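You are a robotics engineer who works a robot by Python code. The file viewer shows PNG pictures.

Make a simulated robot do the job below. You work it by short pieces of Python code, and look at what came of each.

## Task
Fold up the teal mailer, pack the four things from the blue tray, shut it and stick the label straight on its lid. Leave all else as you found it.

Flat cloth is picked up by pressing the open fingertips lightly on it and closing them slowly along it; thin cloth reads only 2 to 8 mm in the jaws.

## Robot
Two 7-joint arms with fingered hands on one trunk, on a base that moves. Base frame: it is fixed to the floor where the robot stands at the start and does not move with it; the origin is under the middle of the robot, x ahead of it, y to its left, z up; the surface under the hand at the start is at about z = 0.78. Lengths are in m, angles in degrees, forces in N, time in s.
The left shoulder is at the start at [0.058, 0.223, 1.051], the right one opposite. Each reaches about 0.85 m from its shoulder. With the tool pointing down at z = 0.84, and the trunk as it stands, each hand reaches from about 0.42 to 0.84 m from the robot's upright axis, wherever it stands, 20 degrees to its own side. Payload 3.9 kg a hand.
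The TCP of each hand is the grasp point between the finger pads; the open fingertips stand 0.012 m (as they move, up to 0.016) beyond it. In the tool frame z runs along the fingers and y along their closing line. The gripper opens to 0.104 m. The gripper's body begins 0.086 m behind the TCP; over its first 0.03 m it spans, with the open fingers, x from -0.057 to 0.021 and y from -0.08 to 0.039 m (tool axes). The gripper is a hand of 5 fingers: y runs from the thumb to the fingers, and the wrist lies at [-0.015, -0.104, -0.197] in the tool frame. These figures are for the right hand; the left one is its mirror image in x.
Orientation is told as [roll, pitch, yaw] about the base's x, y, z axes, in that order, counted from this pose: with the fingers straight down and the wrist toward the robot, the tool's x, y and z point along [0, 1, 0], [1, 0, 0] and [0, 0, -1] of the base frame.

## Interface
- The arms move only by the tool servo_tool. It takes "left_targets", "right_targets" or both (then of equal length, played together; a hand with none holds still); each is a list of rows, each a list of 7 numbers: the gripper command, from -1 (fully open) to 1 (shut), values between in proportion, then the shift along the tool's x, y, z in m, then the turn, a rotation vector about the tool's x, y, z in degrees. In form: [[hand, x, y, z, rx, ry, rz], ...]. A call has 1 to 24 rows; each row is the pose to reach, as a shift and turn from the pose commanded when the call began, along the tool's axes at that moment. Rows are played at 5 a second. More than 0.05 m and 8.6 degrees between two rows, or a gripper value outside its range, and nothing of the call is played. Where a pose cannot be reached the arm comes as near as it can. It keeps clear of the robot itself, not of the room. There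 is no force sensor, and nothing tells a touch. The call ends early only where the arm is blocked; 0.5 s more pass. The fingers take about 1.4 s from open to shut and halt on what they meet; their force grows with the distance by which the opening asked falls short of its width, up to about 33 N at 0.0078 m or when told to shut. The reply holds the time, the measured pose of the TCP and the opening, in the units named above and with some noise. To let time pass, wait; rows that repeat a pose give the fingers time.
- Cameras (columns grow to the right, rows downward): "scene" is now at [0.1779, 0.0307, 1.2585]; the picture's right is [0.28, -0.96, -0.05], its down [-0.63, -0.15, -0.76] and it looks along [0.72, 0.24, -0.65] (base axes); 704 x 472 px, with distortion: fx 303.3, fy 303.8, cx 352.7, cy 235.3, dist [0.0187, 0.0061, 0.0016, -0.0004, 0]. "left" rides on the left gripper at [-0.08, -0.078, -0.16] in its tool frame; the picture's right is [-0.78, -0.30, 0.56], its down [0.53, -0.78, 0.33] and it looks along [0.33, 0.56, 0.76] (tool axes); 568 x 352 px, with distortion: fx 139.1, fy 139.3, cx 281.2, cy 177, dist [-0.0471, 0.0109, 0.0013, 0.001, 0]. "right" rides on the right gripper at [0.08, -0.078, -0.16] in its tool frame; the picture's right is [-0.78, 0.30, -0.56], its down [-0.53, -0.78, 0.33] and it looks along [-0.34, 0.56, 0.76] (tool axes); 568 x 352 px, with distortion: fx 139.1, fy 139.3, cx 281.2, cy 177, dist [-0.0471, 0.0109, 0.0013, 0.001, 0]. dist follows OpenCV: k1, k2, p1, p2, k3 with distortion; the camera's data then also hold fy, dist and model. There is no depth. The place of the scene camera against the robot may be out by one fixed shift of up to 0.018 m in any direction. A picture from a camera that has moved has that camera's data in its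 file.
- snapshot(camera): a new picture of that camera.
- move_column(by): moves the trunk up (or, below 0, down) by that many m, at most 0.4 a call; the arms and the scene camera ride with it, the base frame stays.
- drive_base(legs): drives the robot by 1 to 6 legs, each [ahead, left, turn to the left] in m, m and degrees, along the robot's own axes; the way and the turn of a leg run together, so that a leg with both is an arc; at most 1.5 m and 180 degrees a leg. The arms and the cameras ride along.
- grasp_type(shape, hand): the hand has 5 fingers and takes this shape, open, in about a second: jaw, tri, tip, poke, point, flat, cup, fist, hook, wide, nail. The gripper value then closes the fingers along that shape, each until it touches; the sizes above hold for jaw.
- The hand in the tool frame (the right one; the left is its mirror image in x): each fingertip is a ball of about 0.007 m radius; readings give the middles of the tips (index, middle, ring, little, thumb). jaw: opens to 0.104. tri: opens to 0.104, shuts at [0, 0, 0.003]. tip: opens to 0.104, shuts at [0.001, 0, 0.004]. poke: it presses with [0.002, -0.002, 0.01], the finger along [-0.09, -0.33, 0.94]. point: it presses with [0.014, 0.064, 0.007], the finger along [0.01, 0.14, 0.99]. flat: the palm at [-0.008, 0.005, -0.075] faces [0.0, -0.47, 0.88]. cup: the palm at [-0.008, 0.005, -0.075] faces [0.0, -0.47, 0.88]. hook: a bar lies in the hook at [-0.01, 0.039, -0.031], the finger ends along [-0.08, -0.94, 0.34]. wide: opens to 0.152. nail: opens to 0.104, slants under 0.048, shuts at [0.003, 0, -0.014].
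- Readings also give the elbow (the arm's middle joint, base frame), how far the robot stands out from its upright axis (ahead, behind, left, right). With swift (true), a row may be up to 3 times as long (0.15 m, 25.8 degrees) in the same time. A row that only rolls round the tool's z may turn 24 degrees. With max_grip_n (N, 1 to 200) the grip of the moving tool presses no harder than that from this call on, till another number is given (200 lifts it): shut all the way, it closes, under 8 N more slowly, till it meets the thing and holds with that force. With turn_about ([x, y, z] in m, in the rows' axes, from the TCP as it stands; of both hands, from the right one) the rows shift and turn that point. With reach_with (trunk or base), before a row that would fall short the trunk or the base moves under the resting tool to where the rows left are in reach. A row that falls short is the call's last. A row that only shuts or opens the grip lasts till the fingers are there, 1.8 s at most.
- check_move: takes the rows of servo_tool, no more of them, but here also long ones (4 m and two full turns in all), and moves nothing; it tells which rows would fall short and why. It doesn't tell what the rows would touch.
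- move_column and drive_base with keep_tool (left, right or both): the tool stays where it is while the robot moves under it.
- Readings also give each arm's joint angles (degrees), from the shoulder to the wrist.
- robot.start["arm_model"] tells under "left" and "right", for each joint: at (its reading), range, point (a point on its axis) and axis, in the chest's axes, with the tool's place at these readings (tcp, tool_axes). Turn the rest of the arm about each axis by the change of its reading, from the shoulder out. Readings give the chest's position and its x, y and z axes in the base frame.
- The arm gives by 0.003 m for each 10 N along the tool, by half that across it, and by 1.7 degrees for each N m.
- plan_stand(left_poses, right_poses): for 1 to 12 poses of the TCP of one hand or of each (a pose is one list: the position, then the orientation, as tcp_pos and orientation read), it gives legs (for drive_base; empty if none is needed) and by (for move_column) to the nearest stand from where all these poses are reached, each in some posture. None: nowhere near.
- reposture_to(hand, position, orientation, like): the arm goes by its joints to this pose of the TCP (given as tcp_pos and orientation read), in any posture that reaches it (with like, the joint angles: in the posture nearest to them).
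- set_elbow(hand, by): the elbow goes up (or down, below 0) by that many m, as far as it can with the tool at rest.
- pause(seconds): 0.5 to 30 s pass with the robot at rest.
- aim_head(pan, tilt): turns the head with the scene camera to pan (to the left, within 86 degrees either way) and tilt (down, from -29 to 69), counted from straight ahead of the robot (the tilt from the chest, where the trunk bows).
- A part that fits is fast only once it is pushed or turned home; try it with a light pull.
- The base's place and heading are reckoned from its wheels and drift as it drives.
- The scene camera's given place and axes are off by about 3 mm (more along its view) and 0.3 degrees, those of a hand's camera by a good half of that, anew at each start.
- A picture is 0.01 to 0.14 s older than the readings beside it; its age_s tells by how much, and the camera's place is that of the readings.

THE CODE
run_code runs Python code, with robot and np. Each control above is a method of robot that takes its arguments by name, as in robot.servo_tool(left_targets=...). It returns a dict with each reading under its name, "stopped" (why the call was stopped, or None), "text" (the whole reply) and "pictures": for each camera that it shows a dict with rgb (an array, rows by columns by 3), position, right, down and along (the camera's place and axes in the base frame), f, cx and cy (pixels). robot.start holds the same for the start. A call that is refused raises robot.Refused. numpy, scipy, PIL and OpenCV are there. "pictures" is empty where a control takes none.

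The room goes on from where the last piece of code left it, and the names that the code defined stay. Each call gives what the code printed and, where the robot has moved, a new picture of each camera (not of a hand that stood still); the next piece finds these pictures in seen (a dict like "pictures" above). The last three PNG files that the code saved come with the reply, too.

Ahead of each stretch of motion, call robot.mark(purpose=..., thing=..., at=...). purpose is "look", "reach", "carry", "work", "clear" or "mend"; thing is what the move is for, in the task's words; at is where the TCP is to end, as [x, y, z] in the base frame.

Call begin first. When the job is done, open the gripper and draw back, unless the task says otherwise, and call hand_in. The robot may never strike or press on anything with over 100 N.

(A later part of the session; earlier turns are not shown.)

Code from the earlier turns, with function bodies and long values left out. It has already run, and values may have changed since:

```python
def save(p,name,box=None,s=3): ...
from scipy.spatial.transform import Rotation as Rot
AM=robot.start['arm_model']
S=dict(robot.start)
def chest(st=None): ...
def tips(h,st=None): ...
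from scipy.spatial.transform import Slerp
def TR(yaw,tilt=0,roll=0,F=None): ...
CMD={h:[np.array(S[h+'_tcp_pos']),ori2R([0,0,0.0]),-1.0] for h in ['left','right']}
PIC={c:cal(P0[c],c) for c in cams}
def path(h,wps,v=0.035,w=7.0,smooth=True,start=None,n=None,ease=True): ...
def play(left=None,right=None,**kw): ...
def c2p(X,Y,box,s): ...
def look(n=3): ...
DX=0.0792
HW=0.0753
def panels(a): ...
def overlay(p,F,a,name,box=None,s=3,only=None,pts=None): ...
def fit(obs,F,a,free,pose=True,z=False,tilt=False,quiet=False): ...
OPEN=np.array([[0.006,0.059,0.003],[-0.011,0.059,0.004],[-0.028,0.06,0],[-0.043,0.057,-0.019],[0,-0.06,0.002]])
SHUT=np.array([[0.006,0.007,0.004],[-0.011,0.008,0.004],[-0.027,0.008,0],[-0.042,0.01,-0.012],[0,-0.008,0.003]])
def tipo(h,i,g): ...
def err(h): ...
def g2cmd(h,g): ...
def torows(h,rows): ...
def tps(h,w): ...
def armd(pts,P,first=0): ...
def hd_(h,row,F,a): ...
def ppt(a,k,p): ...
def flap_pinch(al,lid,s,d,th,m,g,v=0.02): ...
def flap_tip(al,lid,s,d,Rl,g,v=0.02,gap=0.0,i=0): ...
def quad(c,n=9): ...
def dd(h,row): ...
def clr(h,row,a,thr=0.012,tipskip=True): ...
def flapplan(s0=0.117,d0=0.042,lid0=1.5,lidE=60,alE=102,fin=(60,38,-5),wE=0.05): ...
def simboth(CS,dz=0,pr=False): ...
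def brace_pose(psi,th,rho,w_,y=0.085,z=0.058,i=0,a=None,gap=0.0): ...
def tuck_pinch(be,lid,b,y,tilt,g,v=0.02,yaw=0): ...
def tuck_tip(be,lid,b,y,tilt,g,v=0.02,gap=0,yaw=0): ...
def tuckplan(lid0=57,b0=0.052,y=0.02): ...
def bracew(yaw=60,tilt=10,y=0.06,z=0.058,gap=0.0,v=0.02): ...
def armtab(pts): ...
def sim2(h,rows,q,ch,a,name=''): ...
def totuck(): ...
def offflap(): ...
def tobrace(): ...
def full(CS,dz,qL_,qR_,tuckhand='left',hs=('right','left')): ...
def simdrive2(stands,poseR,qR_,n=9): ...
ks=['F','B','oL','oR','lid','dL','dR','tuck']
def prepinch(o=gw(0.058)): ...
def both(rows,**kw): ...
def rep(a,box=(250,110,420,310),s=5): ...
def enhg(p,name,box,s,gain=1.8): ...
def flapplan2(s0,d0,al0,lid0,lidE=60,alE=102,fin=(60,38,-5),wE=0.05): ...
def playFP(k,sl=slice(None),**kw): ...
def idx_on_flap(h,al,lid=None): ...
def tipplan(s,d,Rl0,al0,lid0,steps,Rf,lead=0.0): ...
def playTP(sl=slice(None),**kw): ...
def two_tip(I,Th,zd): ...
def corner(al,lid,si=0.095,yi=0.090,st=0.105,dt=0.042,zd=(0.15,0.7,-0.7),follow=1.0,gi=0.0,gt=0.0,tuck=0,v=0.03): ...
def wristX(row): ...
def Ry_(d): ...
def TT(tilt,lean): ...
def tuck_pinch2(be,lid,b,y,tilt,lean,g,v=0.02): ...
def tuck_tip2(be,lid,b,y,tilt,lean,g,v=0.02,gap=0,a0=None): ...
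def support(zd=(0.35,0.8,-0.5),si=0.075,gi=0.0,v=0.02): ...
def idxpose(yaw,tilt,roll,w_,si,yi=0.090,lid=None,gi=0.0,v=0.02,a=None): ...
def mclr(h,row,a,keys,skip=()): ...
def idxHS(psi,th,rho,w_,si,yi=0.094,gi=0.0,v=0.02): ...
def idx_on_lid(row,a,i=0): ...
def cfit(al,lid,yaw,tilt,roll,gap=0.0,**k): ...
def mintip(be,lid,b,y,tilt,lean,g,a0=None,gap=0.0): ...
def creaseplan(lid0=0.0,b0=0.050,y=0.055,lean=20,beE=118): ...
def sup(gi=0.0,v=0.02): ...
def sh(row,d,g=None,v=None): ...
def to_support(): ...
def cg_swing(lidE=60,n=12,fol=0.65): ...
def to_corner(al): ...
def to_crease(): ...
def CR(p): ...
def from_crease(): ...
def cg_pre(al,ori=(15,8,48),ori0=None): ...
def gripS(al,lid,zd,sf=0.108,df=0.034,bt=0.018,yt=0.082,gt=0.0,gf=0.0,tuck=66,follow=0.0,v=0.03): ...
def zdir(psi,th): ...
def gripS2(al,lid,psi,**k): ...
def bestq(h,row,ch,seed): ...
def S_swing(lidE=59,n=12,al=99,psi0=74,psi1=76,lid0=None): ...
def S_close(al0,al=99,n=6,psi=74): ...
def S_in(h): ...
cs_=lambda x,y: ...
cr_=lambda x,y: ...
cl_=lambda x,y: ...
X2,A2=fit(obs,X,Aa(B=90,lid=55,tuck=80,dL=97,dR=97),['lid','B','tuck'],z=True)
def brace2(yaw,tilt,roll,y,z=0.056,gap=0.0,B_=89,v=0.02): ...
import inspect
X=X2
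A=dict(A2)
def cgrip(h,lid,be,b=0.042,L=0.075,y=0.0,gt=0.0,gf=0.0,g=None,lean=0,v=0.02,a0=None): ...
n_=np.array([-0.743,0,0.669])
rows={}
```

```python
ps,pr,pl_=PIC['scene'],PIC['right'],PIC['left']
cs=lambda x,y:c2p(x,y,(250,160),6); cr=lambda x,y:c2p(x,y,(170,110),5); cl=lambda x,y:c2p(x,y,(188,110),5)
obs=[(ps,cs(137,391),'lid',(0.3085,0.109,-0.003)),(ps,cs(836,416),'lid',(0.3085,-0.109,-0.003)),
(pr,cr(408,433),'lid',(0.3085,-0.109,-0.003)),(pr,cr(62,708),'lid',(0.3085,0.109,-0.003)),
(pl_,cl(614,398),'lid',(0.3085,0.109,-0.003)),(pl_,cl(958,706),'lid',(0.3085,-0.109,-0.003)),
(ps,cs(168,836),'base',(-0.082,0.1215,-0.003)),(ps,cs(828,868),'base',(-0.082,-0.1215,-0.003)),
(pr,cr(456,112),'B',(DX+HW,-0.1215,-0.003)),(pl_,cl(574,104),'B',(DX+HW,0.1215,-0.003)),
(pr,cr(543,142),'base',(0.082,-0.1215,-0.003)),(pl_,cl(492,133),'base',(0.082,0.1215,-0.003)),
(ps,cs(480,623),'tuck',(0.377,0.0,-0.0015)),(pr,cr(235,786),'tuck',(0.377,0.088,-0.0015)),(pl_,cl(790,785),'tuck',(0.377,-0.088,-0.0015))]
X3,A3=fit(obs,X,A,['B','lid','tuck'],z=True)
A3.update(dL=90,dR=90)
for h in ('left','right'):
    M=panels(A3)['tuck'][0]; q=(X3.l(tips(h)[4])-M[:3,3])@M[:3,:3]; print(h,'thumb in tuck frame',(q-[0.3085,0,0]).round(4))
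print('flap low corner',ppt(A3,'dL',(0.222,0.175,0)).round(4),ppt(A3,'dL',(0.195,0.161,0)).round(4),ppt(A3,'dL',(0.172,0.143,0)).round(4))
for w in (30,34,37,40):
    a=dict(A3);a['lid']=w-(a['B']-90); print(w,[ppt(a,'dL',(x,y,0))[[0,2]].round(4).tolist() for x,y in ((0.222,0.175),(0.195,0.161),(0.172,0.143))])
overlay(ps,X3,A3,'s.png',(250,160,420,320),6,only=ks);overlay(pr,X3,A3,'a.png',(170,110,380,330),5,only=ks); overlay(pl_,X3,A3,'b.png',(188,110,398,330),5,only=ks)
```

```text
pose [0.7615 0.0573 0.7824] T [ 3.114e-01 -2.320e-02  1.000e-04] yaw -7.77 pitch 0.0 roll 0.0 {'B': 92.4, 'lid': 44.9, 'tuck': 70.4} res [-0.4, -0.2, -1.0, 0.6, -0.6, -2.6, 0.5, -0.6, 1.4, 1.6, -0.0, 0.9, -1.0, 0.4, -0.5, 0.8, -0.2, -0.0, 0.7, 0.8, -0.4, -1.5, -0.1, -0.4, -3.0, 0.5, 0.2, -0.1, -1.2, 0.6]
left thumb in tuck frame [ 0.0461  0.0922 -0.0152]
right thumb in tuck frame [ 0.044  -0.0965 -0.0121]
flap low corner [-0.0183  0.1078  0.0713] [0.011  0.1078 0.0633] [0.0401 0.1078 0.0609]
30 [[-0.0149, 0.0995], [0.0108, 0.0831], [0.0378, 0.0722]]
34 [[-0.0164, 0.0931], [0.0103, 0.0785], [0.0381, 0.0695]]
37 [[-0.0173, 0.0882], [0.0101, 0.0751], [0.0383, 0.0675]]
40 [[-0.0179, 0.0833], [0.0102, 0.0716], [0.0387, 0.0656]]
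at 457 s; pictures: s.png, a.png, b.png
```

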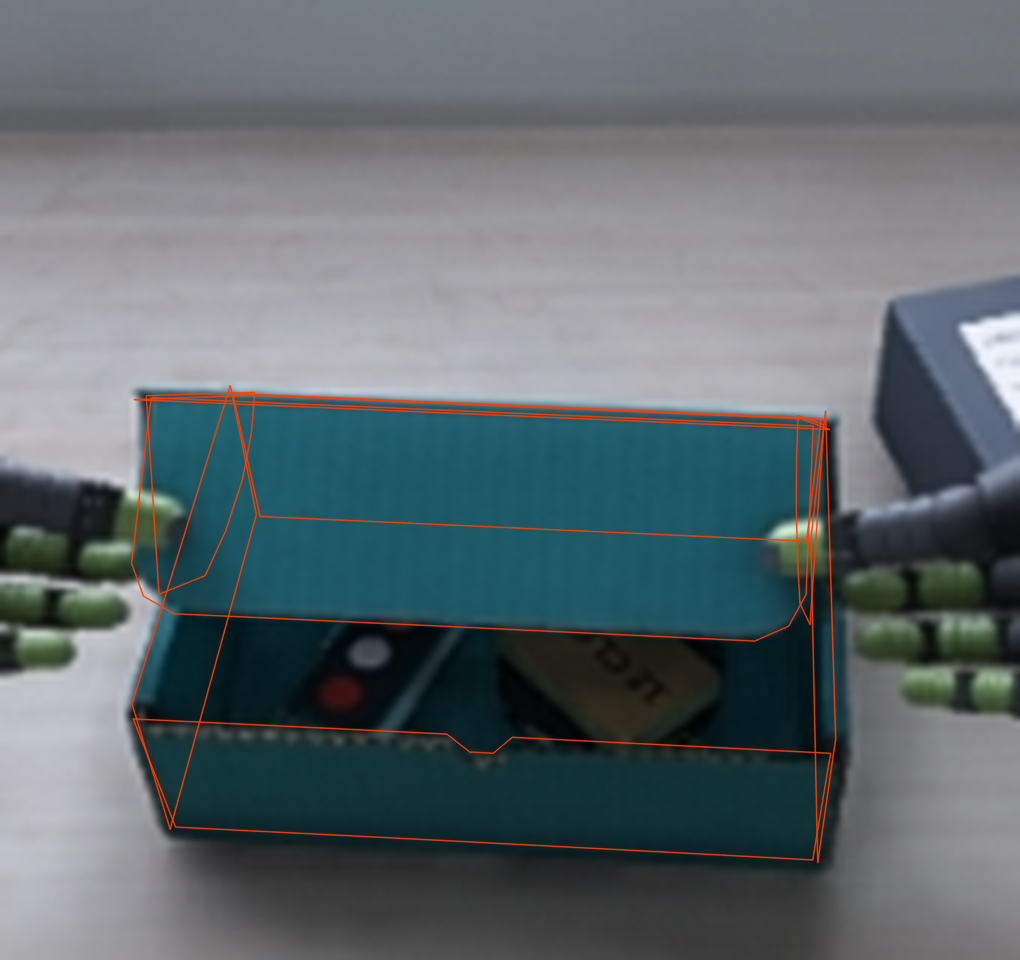

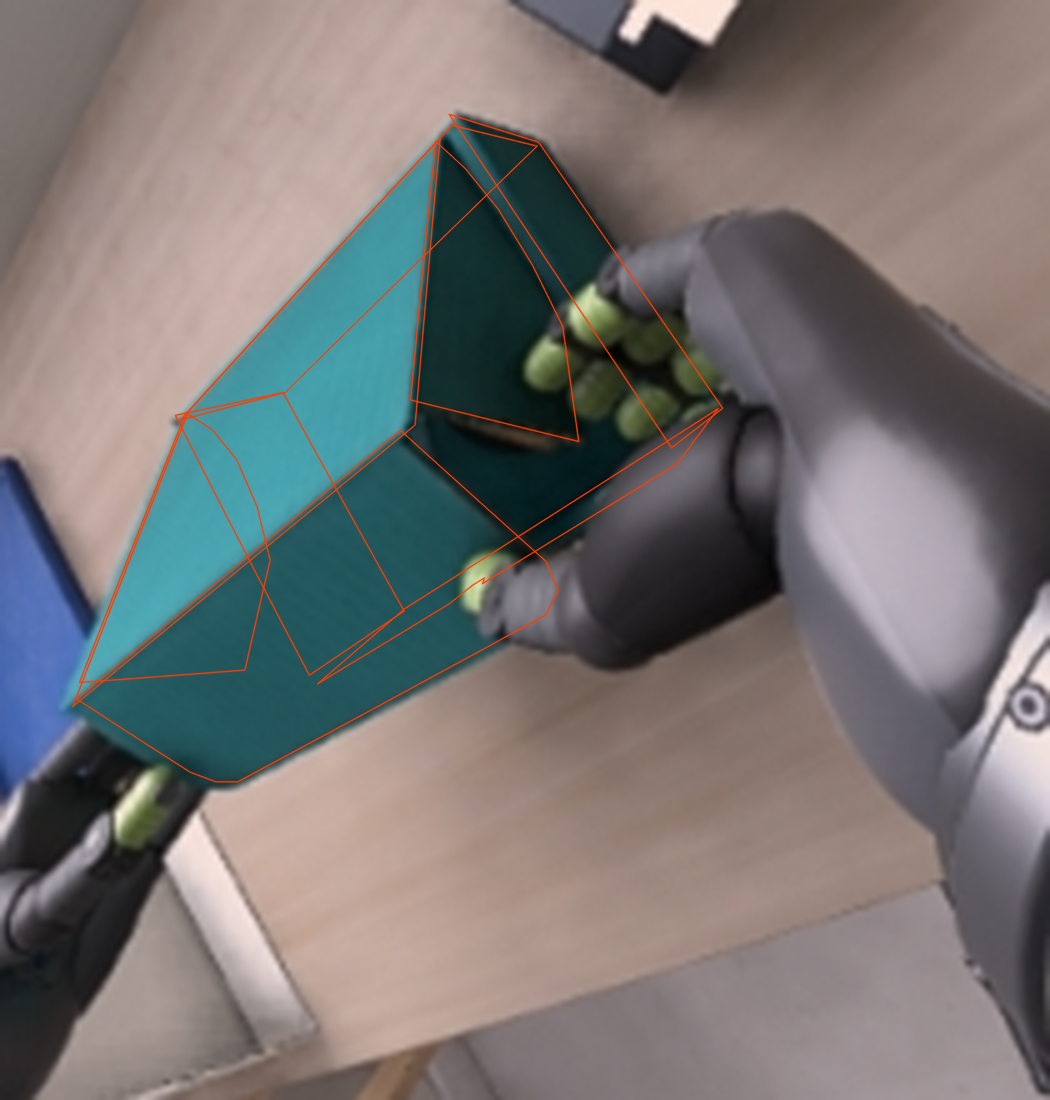

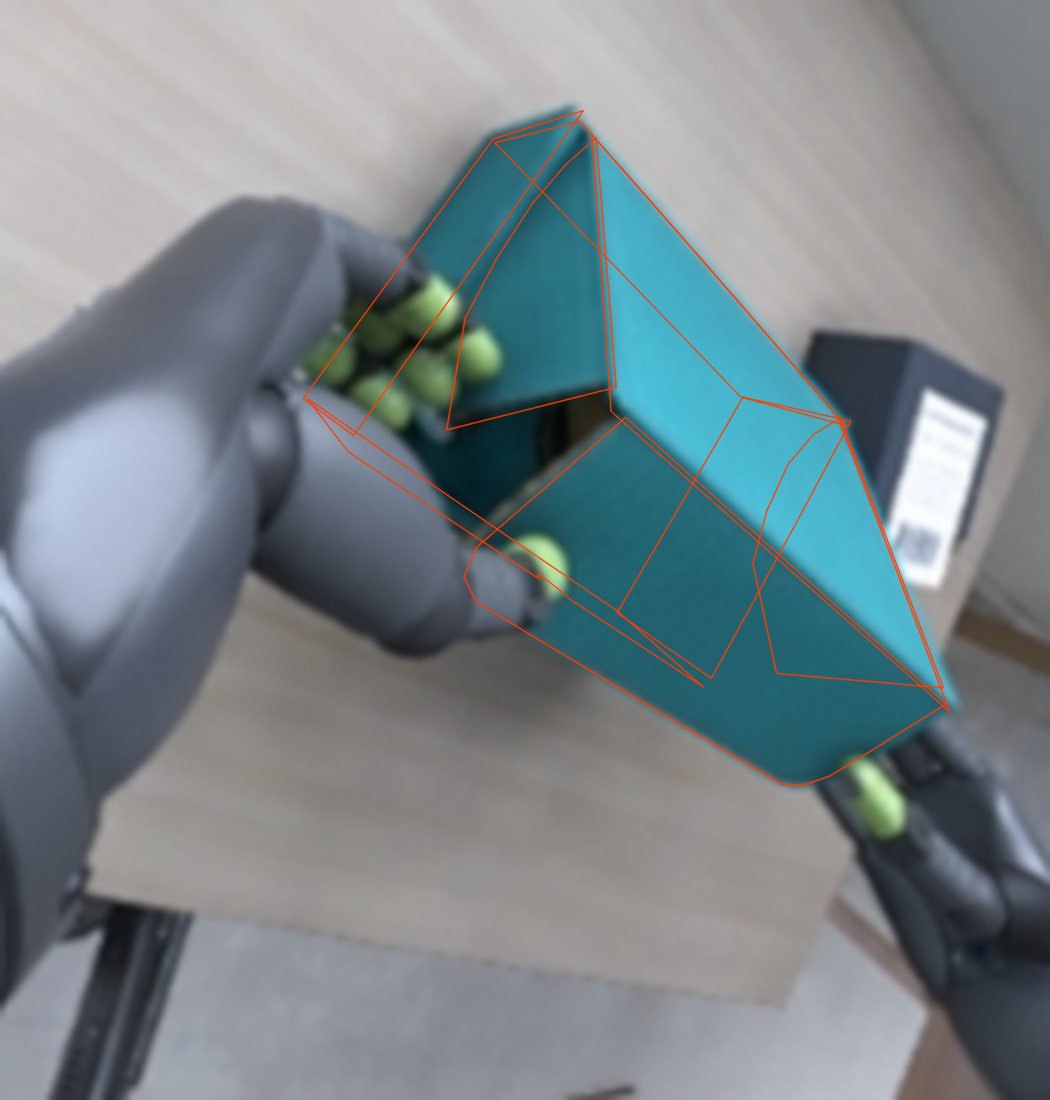

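```python
X=X3; A=dict(A3)
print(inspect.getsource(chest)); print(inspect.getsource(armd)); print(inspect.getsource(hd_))
h='left'
for y in (0.0,0.03):
  c=tuple(CMD[h])+(0.02,)
  g0,a0_,L0,t0=cgrip(h,45,69,b=0.038,y=y,gt=0.003,gf=0.004,g=-1.0)
  print('L',L0,'tilt',t0)
  up=sh(g0,[-0.0,0,0.045],v=0.035)
  out=sh(c,[-0.025,0.03,0.025],v=0.03)
  mid=(X.w([-0.06,0.09,0.235]),Slerp([0,1],Rot.from_matrix([c[1],g0[1]]))(0.62).as_matrix(),-0.8,0.04)
  rows=path(h,[out,mid,up,g0[:3]+(0.015,)])
  q=sim2(h,rows,S[h+'_joints'] if h+'_joints' in S else None,chest(),A,'to cgrip y%.2f'%y)
  print([round(mclr(h,r,A,('lid','tuck','dL','oL','F'))*1000) for r in rows])
  seq=[cgrip(h,l,be,b=0.038,y=y,L=0.08)[0] for l,be in ((47,70),(50,82),(53,94),(56,104),(60,106),(64,106),(70,104))]
  q=sim2(h,path(h,seq,start=g0),q,chest(),A,'close')
print([k for k in S.keys()])
```

```text
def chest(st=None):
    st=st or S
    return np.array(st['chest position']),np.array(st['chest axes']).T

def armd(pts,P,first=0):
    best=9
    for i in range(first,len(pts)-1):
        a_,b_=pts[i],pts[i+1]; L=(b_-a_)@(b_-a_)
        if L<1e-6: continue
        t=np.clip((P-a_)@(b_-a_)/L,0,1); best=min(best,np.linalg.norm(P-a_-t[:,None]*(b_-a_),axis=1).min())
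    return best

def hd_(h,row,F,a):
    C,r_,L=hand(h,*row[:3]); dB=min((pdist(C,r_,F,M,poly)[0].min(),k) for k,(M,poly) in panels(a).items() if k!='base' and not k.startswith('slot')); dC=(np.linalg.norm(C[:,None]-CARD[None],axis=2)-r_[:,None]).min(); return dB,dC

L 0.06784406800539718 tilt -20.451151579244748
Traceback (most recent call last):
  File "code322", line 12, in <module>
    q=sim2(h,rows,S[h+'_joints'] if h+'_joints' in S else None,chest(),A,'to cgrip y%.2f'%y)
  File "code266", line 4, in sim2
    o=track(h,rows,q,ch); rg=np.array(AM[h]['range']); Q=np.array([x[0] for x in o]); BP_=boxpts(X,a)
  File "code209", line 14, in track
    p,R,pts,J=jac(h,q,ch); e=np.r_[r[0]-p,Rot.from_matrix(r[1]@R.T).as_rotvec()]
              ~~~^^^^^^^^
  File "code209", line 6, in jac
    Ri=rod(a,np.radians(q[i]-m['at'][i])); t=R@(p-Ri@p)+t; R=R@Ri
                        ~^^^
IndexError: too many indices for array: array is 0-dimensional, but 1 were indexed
at 457 s; pictures: none, as the robot has not moved
```

```python
print([k for k in S.keys()])
jk=[k for k in S if 'joint' in k]; print(jk)
QJ=lambda h:np.array(S[[k for k in jk if h in k][0]],float)
h='left'
for y in (0.0,0.03):
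  c=tuple(CMD[h])+(0.02,)
  g0,a0_,L0,t0=cgrip(h,45,69,b=0.038,y=y,gt=0.003,gf=0.004,g=-1.0)
  up=sh(g0,[-0.0,0,0.045],v=0.035)
  out=sh(c,[-0.025,0.03,0.025],v=0.03)
  mid=(X.w([-0.06,0.09,0.235]),Slerp([0,1],Rot.from_matrix([c[1],g0[1]]))(0.62).as_matrix(),-0.8,0.04)
  rows=path(h,[out,mid,up,g0[:3]+(0.015,)])
  q=sim2(h,rows,QJ(h),chest(),A,'to cgrip y%.2f'%y)
  print([round(mclr(h,r,A,('lid','tuck','dL','oL','F'))*1000) for r in rows])
  seq=[cgrip(h,l,be,b=0.038,y=y,L=0.08)[0] for l,be in ((47,70),(50,82),(53,94),(56,104),(60,106),(64,106),(70,104))]
  q=sim2(h,path(h,seq,start=g0),q,chest(),A,'close')
```

```text
['stopped', 'text', 'time', 'left_tcp_pos', 'left_orientation', 'left_width', 'left_shape', 'left_fingertips', 'left_joint angles', 'left_elbow', 'right_tcp_pos', 'right_orientation', 'right_width', 'right_shape', 'right_fingertips', 'right_joint angles', 'right_elbow', 'trunk travel left (down, up)', 'robot x, y, heading', 'stands out', 'chest position', 'chest axes', 'head pan, tilt', 'pictures', 'arm_model', "left joints allow a turn about the tool's z of", "right joints allow a turn about the tool's z of", 'left hand out of reach, approached as far as the arm can']
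['left_joint angles', 'right_joint angles', "left joints allow a turn about the tool's z of", "right joints allow a turn about the tool's z of"]
l to cgrip y0.00 18 rows e0 margin 17 arm-card 14 arm-table 24 arm-lid 14 hand-card 12 hand-disp 18 dq 6 [ 80  16 -70  77  61 -93  52] elbow [0.09 0.24 0.31]
[14, 38, 32, 25, 18, 10, 7, 10, 16, 22, 24, 29, 32, 35, 29, 18, 8, 3]
l close           7 rows e0 margin 23 arm-card 15 arm-table 23 arm-lid 10 hand-card 35 hand-disp 18 dq 10 [ 68  28 -82 110  16 -81  79] elbow [0.05 0.3  0.25]
l to cgrip y0.03 18 rows e0 margin 17 arm-card 14 arm-table 24 arm-lid 14 hand-card 12 hand-disp 21 dq 6 [ 79  20 -69  79  61 -93  50] elbow [0.09 0.26 0.31]
[14, 38, 32, 25, 18, 10, 7, 10, 16, 22, 24, 29, 32, 35, 29, 18, 8, 3]
l close           7 rows e0 margin 23 arm-card 15 arm-table 23 arm-lid 10 hand-card 32 hand-disp 21 dq 10 [ 65  33 -80 112  16 -79  77] elbow [0.04 0.33 0.25]
at 457 s; pictures: none, as the robot has not moved
```

```python
h='left'; c=tuple(CMD[h])+(0.02,)
g0,a0_,L0,t0=cgrip(h,45,69,b=0.038,y=0,gt=0.003,gf=0.004,g=-1.0)
up=sh(g0,[-0.003,0,0.022],v=0.025)
out=sh(c,[-0.02,0.028,0.03],v=0.03)
sl=Slerp([0,1],Rot.from_matrix([c[1],g0[1]]))
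m1=(X.w([-0.075,0.125,0.225]),sl(0.4).as_matrix(),-0.55,0.04)
m2=(X.w([-0.045,0.04,0.225]),sl(0.88).as_matrix(),-1.0,0.04)
rows=path(h,[out,m1,m2,up])
q=sim2(h,rows,QJ(h),chest(),A,'to cgrip')
cl_=[round(mclr(h,r,A,('lid','tuck','dL','oL','F'))*1000) for r in rows]; print(cl_)
print(robot.check_move(left_targets=torows(h,rows))['text'][:300])
if min(cl_)>=9:
    robot.mark(purpose='reach',thing='mailer lid and tuck flap',at=g0[0].tolist())
    play(left=rows)
    look(3)
    print(QJ('left'),(X.R.T@err('left')*1000).round(1),S['left_width'])
    overlay(PIC['scene'],X,A,'s.png',(250,160,420,320),6,only=ks); overlay(PIC['right'],X,A,'a.png',(140,110,350,330),5,only=ks); overlay(PIC['left'],X,A,'b.png',(150,60,450,330),4,only=ks)
```

```text
l to cgrip       16 rows e0 margin 16 arm-card 14 arm-table 25 arm-lid 17 hand-card 12 hand-disp 20 dq 6 [ 82  16 -69  78  62 -95  52] elbow [0.09 0.24 0.32]
[13, 36, 33, 30, 27, 26, 26, 18, 12, 14, 22, 30, 34, 27, 20, 17]
every row is in reach
left fingertips at the last pose, as now bent (base frame): [[0.765, 0.05, 0.943], [0.768, 0.067, 0.943], [0.772, 0.083, 0.947], [0.78, 0.097, 0.957], [0.707, 0.064, 0.967]]
[ 81.9  16.1 -68.6  79.   62.2 -95.9  53.2] [-2.3 -1.6 -0.6] 0.0974
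at 461 s; pictures: scene, left, s.png, a.png, b.png
```

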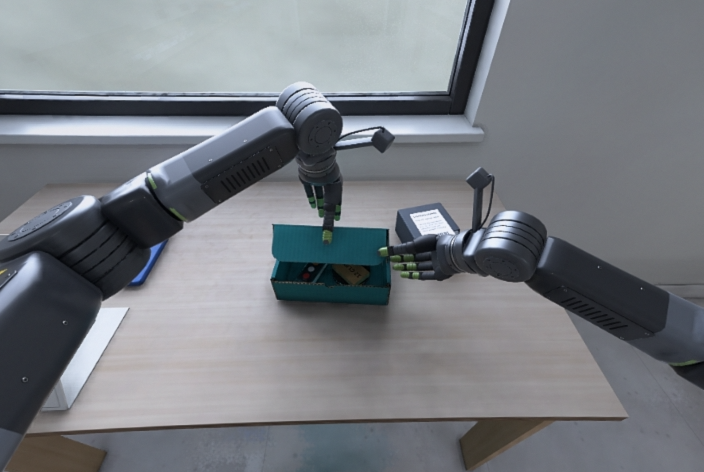

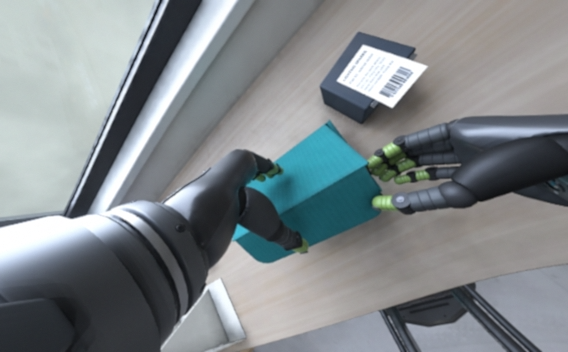

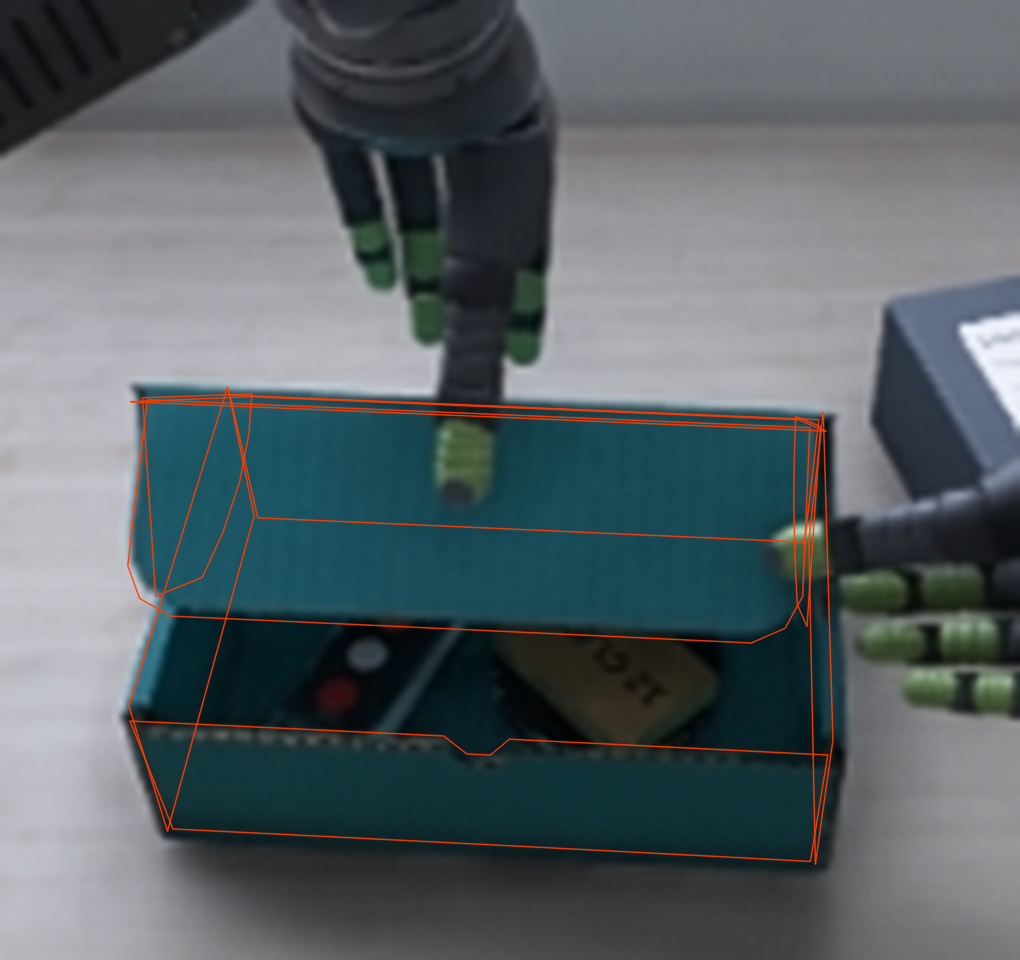

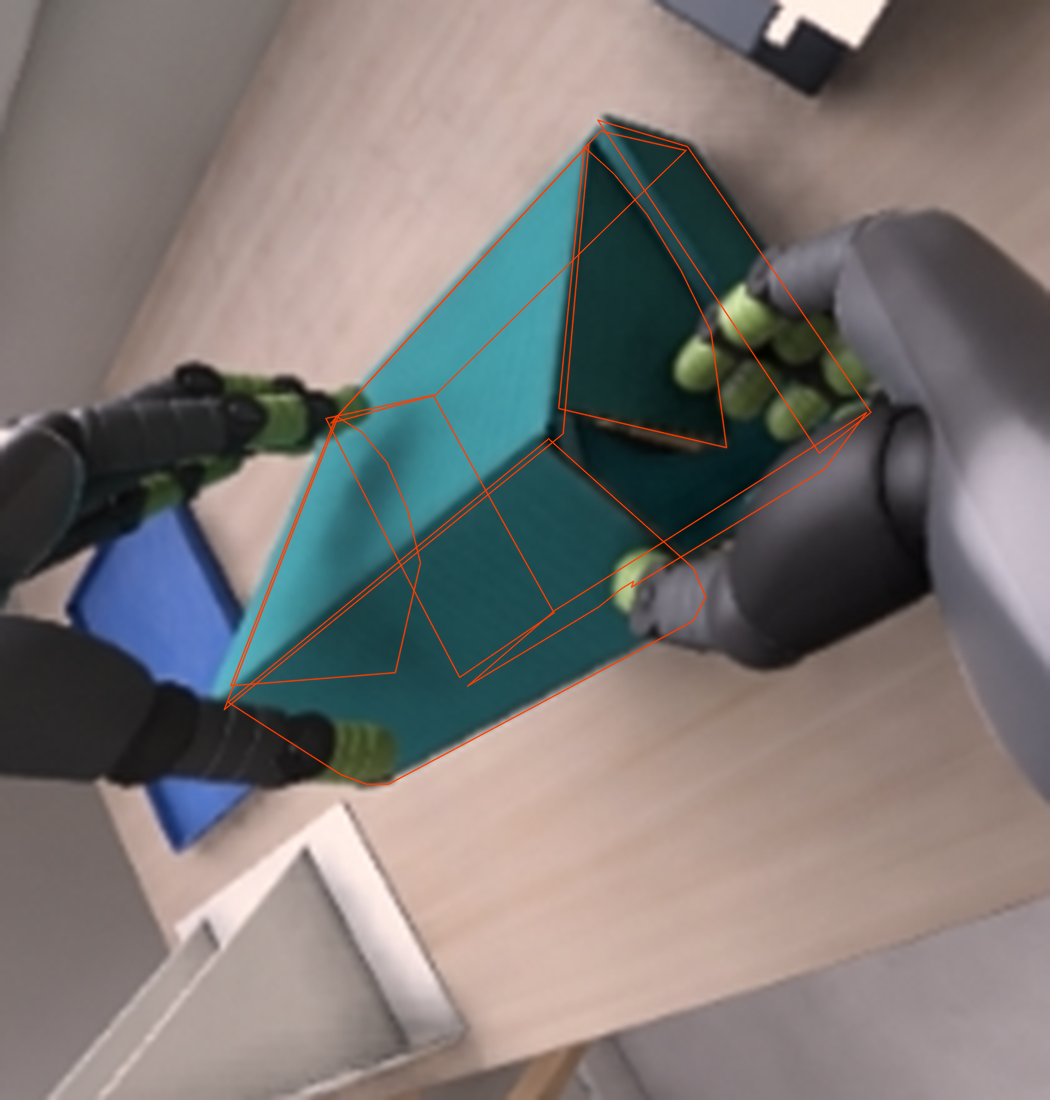

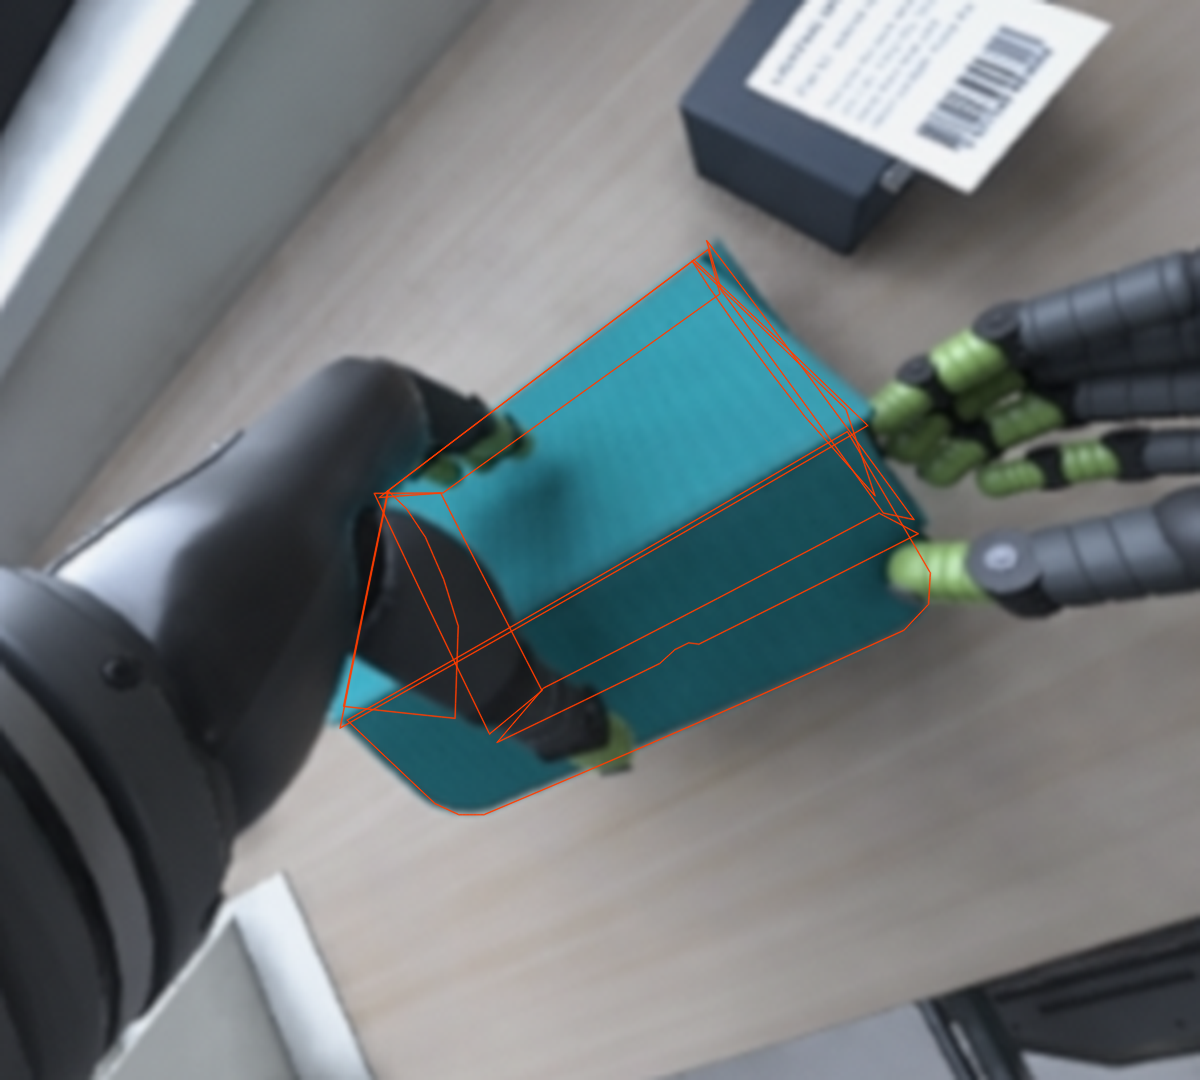

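```python
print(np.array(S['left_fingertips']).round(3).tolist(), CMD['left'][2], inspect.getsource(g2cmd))
h='left'
seq=[cgrip(h,l,be,b=0.038,y=0,L=L,gf=-0.0015) for l,be,L in ((45,71,0.070),(47.5,78,0.072),(50,86,0.073),(52,93,0.074),(53.5,100,0.075),(55,106,0.076))]
for r,a,L,t in seq: print('w %.4f tilt %.1f'%((1-r[2])*0.052,t),X.l(r[0]).round(3),ppt(a,'tuck',(0.377,0,-0.003)).round(4),clr(h,r,a,0.004))
```

```text
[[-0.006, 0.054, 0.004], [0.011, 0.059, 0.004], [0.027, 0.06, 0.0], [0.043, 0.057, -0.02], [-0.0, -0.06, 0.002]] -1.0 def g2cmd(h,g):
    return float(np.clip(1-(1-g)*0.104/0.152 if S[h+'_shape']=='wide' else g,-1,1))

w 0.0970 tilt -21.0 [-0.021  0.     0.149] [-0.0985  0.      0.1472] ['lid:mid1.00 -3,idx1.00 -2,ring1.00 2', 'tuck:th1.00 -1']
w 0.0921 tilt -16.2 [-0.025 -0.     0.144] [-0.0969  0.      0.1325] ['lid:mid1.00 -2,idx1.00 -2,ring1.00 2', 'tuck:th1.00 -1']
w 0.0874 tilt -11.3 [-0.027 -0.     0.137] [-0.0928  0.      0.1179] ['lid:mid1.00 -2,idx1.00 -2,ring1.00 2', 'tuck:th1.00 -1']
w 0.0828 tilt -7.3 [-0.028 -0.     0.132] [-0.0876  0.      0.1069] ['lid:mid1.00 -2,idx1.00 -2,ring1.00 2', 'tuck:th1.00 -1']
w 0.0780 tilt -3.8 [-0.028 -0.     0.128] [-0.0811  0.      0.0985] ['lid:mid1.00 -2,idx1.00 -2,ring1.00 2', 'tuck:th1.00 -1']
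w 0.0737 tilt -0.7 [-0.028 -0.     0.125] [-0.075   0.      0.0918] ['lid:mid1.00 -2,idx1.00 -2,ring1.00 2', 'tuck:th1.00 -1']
at 461 s; pictures: none, as the robot has not moved
```

```python
h='left'
seq=[cgrip(h,l,be,b=0.038,y=0,L=L,gf=-0.0015) for l,be,L in ((45,71,0.068),(47.5,78,0.071),(50,85,0.073),(52,92,0.074),(53.5,98,0.075),(55,104,0.076))]
first=(seq[0][0][0],seq[0][0][1],-1.0,0.012)
lr=path(h,[first],n=3)+[s[0][:3] for s in seq[1:]]
c=tuple(CMD['right'])+(0.02,)
rr=[c[:3]]*2+path('right',[sh(c,[-0.012,-0.05,0.012])],n=5)
robot.mark(purpose='work',thing='mailer tuck flap',at=lr[-1][0].tolist())
play(left=lr,right=rr,max_grip_n=25)
A.update(lid=55,tuck=104)
def rep2(a,bl=(150,60,450,330),br=(140,100,360,330)):
    look(3)
    for h in ('left',): print(h,'w',S[h+'_width'],'err',(X.R.T@err(h)*1000).round(1),X.l(tips(h)).round(3).tolist())
    overlay(PIC['scene'],X,a,'s.png',(250,160,420,320),6,only=ks); overlay(PIC['right'],X,a,'a.png',br,5,only=ks); overlay(PIC['left'],X,a,'b.png',bl,4,only=ks)
rep2(A)
```

```text
left w 0.0908 err [-0.  -1.2  1.4] [[0.018, -0.008, 0.12], [0.021, 0.01, 0.122], [0.018, 0.026, 0.125], [0.018, 0.04, 0.14], [-0.079, -0.0, 0.124]]
at 464 s; pictures: scene, right, left, s.png, a.png, b.png
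```

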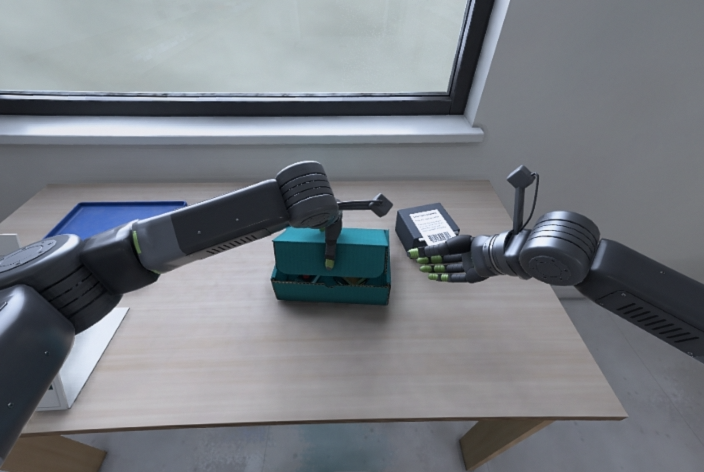

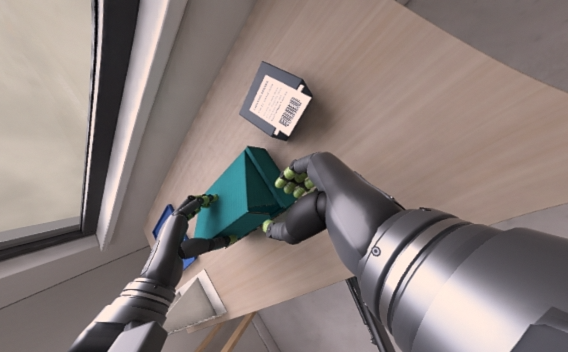

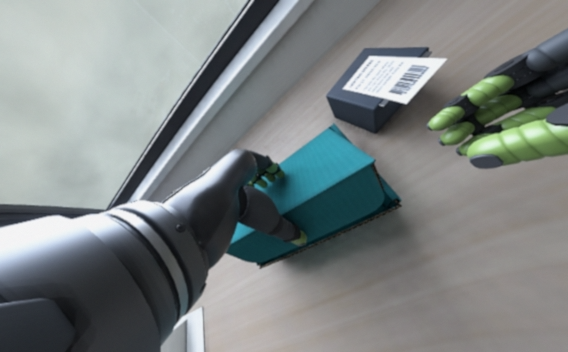

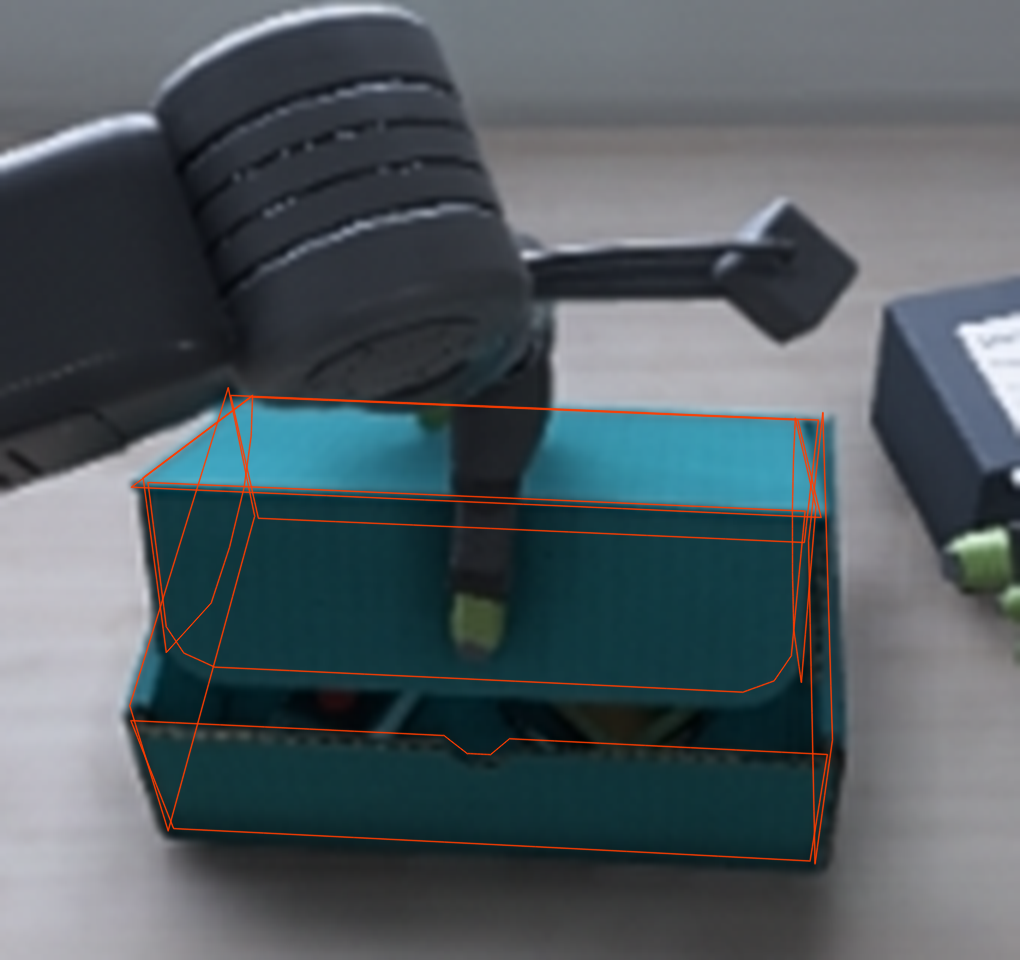

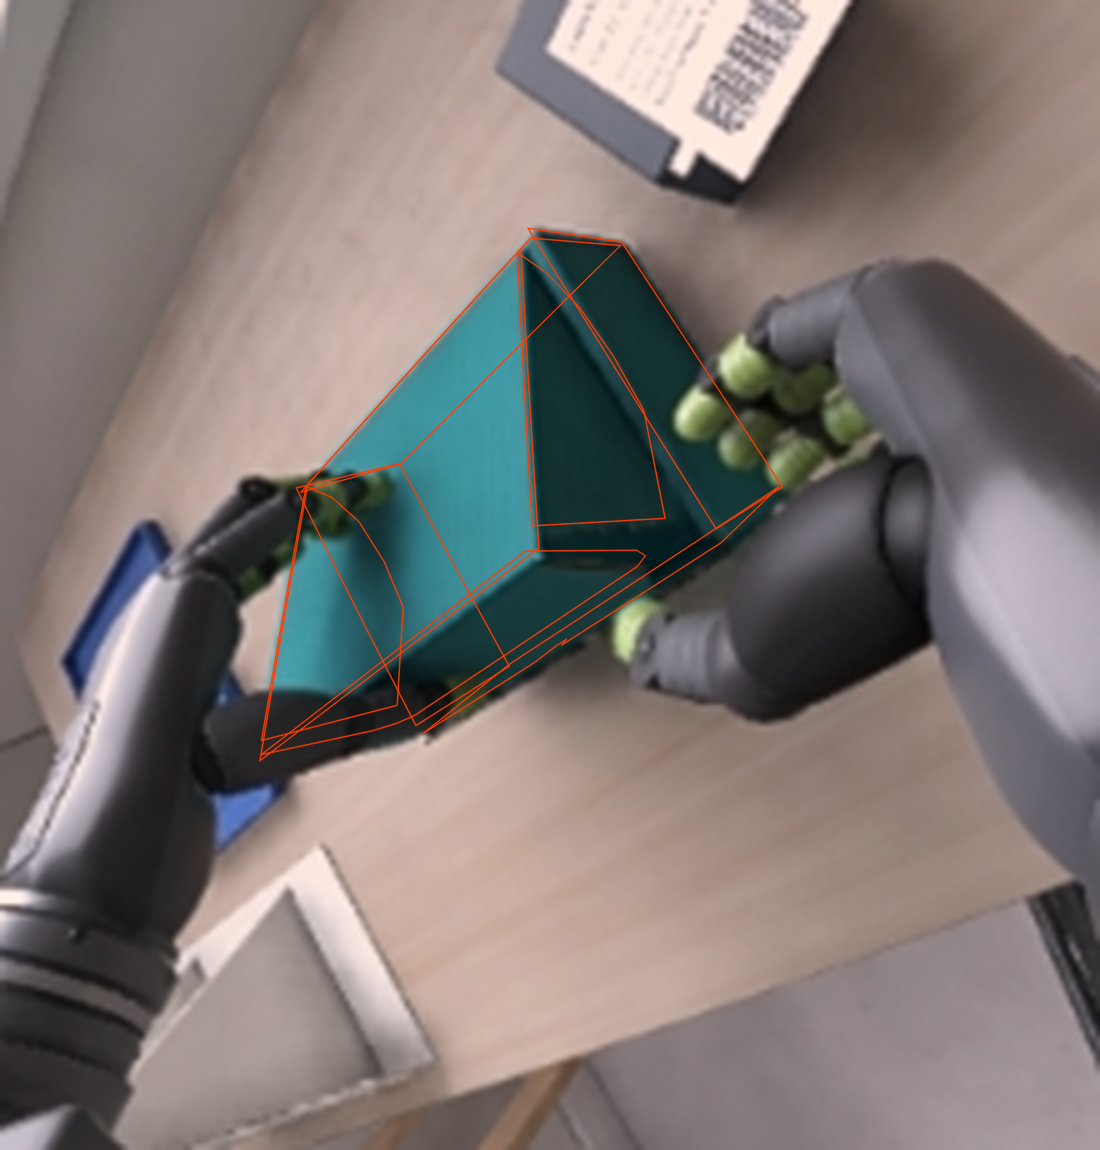

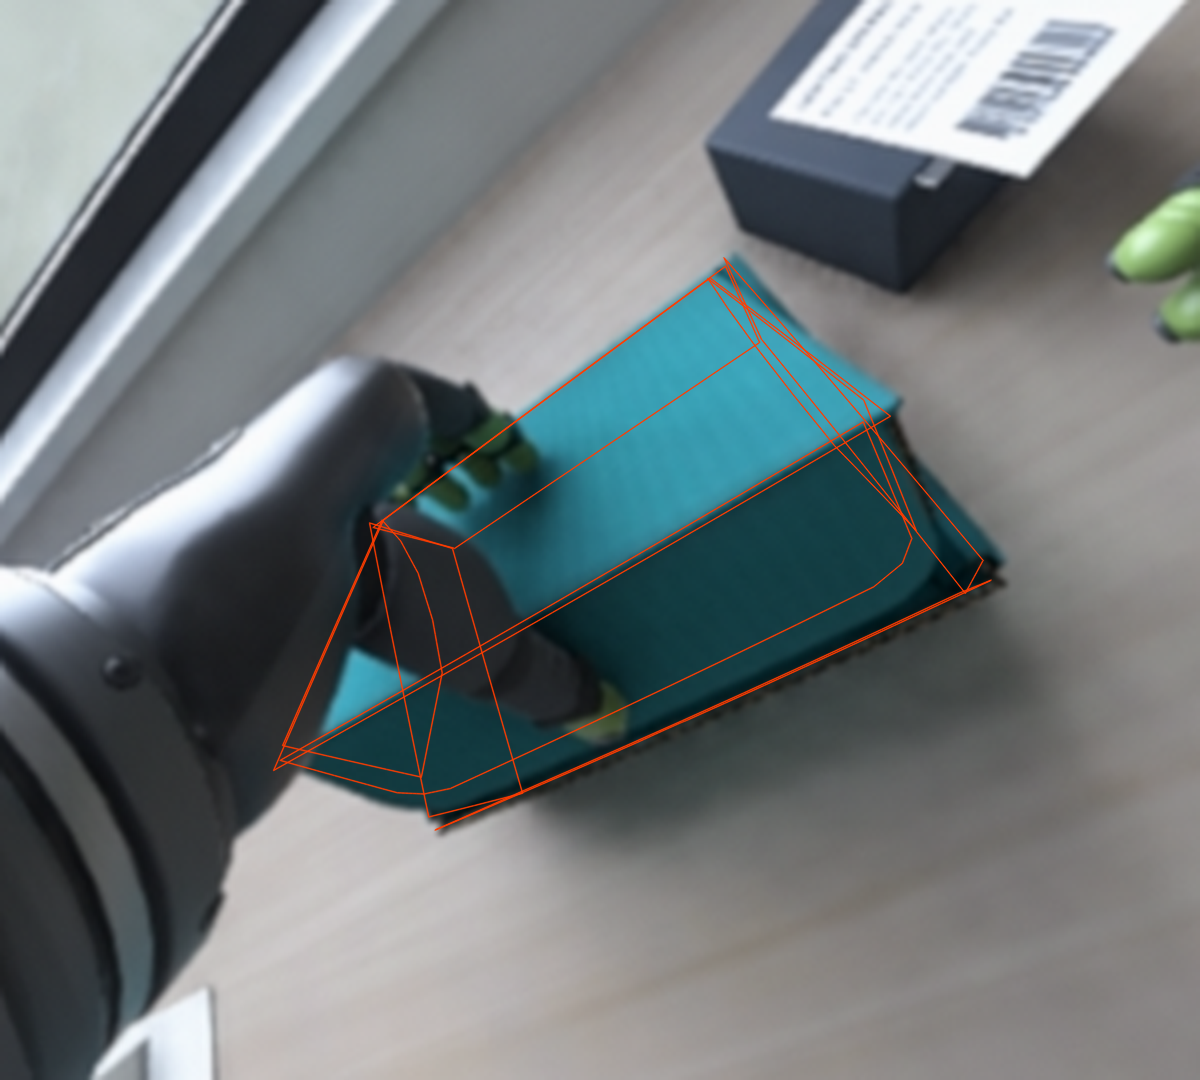

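```python
ps,pr,pl_=PIC['scene'],PIC['right'],PIC['left']
enhg(pl_,'b.png',(290,150,420,260),9); enhg(pr,'a.png',(230,170,320,260),12); enhg(ps,'s.png',(262,225,402,310),8)
print(np.array(S['left_fingertips']).round(4).tolist())
```

```text
[[-0.0063, 0.047, 0.0054], [0.0113, 0.0496, 0.0029], [0.0273, 0.0466, 0.0003], [0.0415, 0.0464, -0.0141], [0.0008, -0.0501, 0.0037]]
at 464 s; pictures: b.png, a.png, s.png
```

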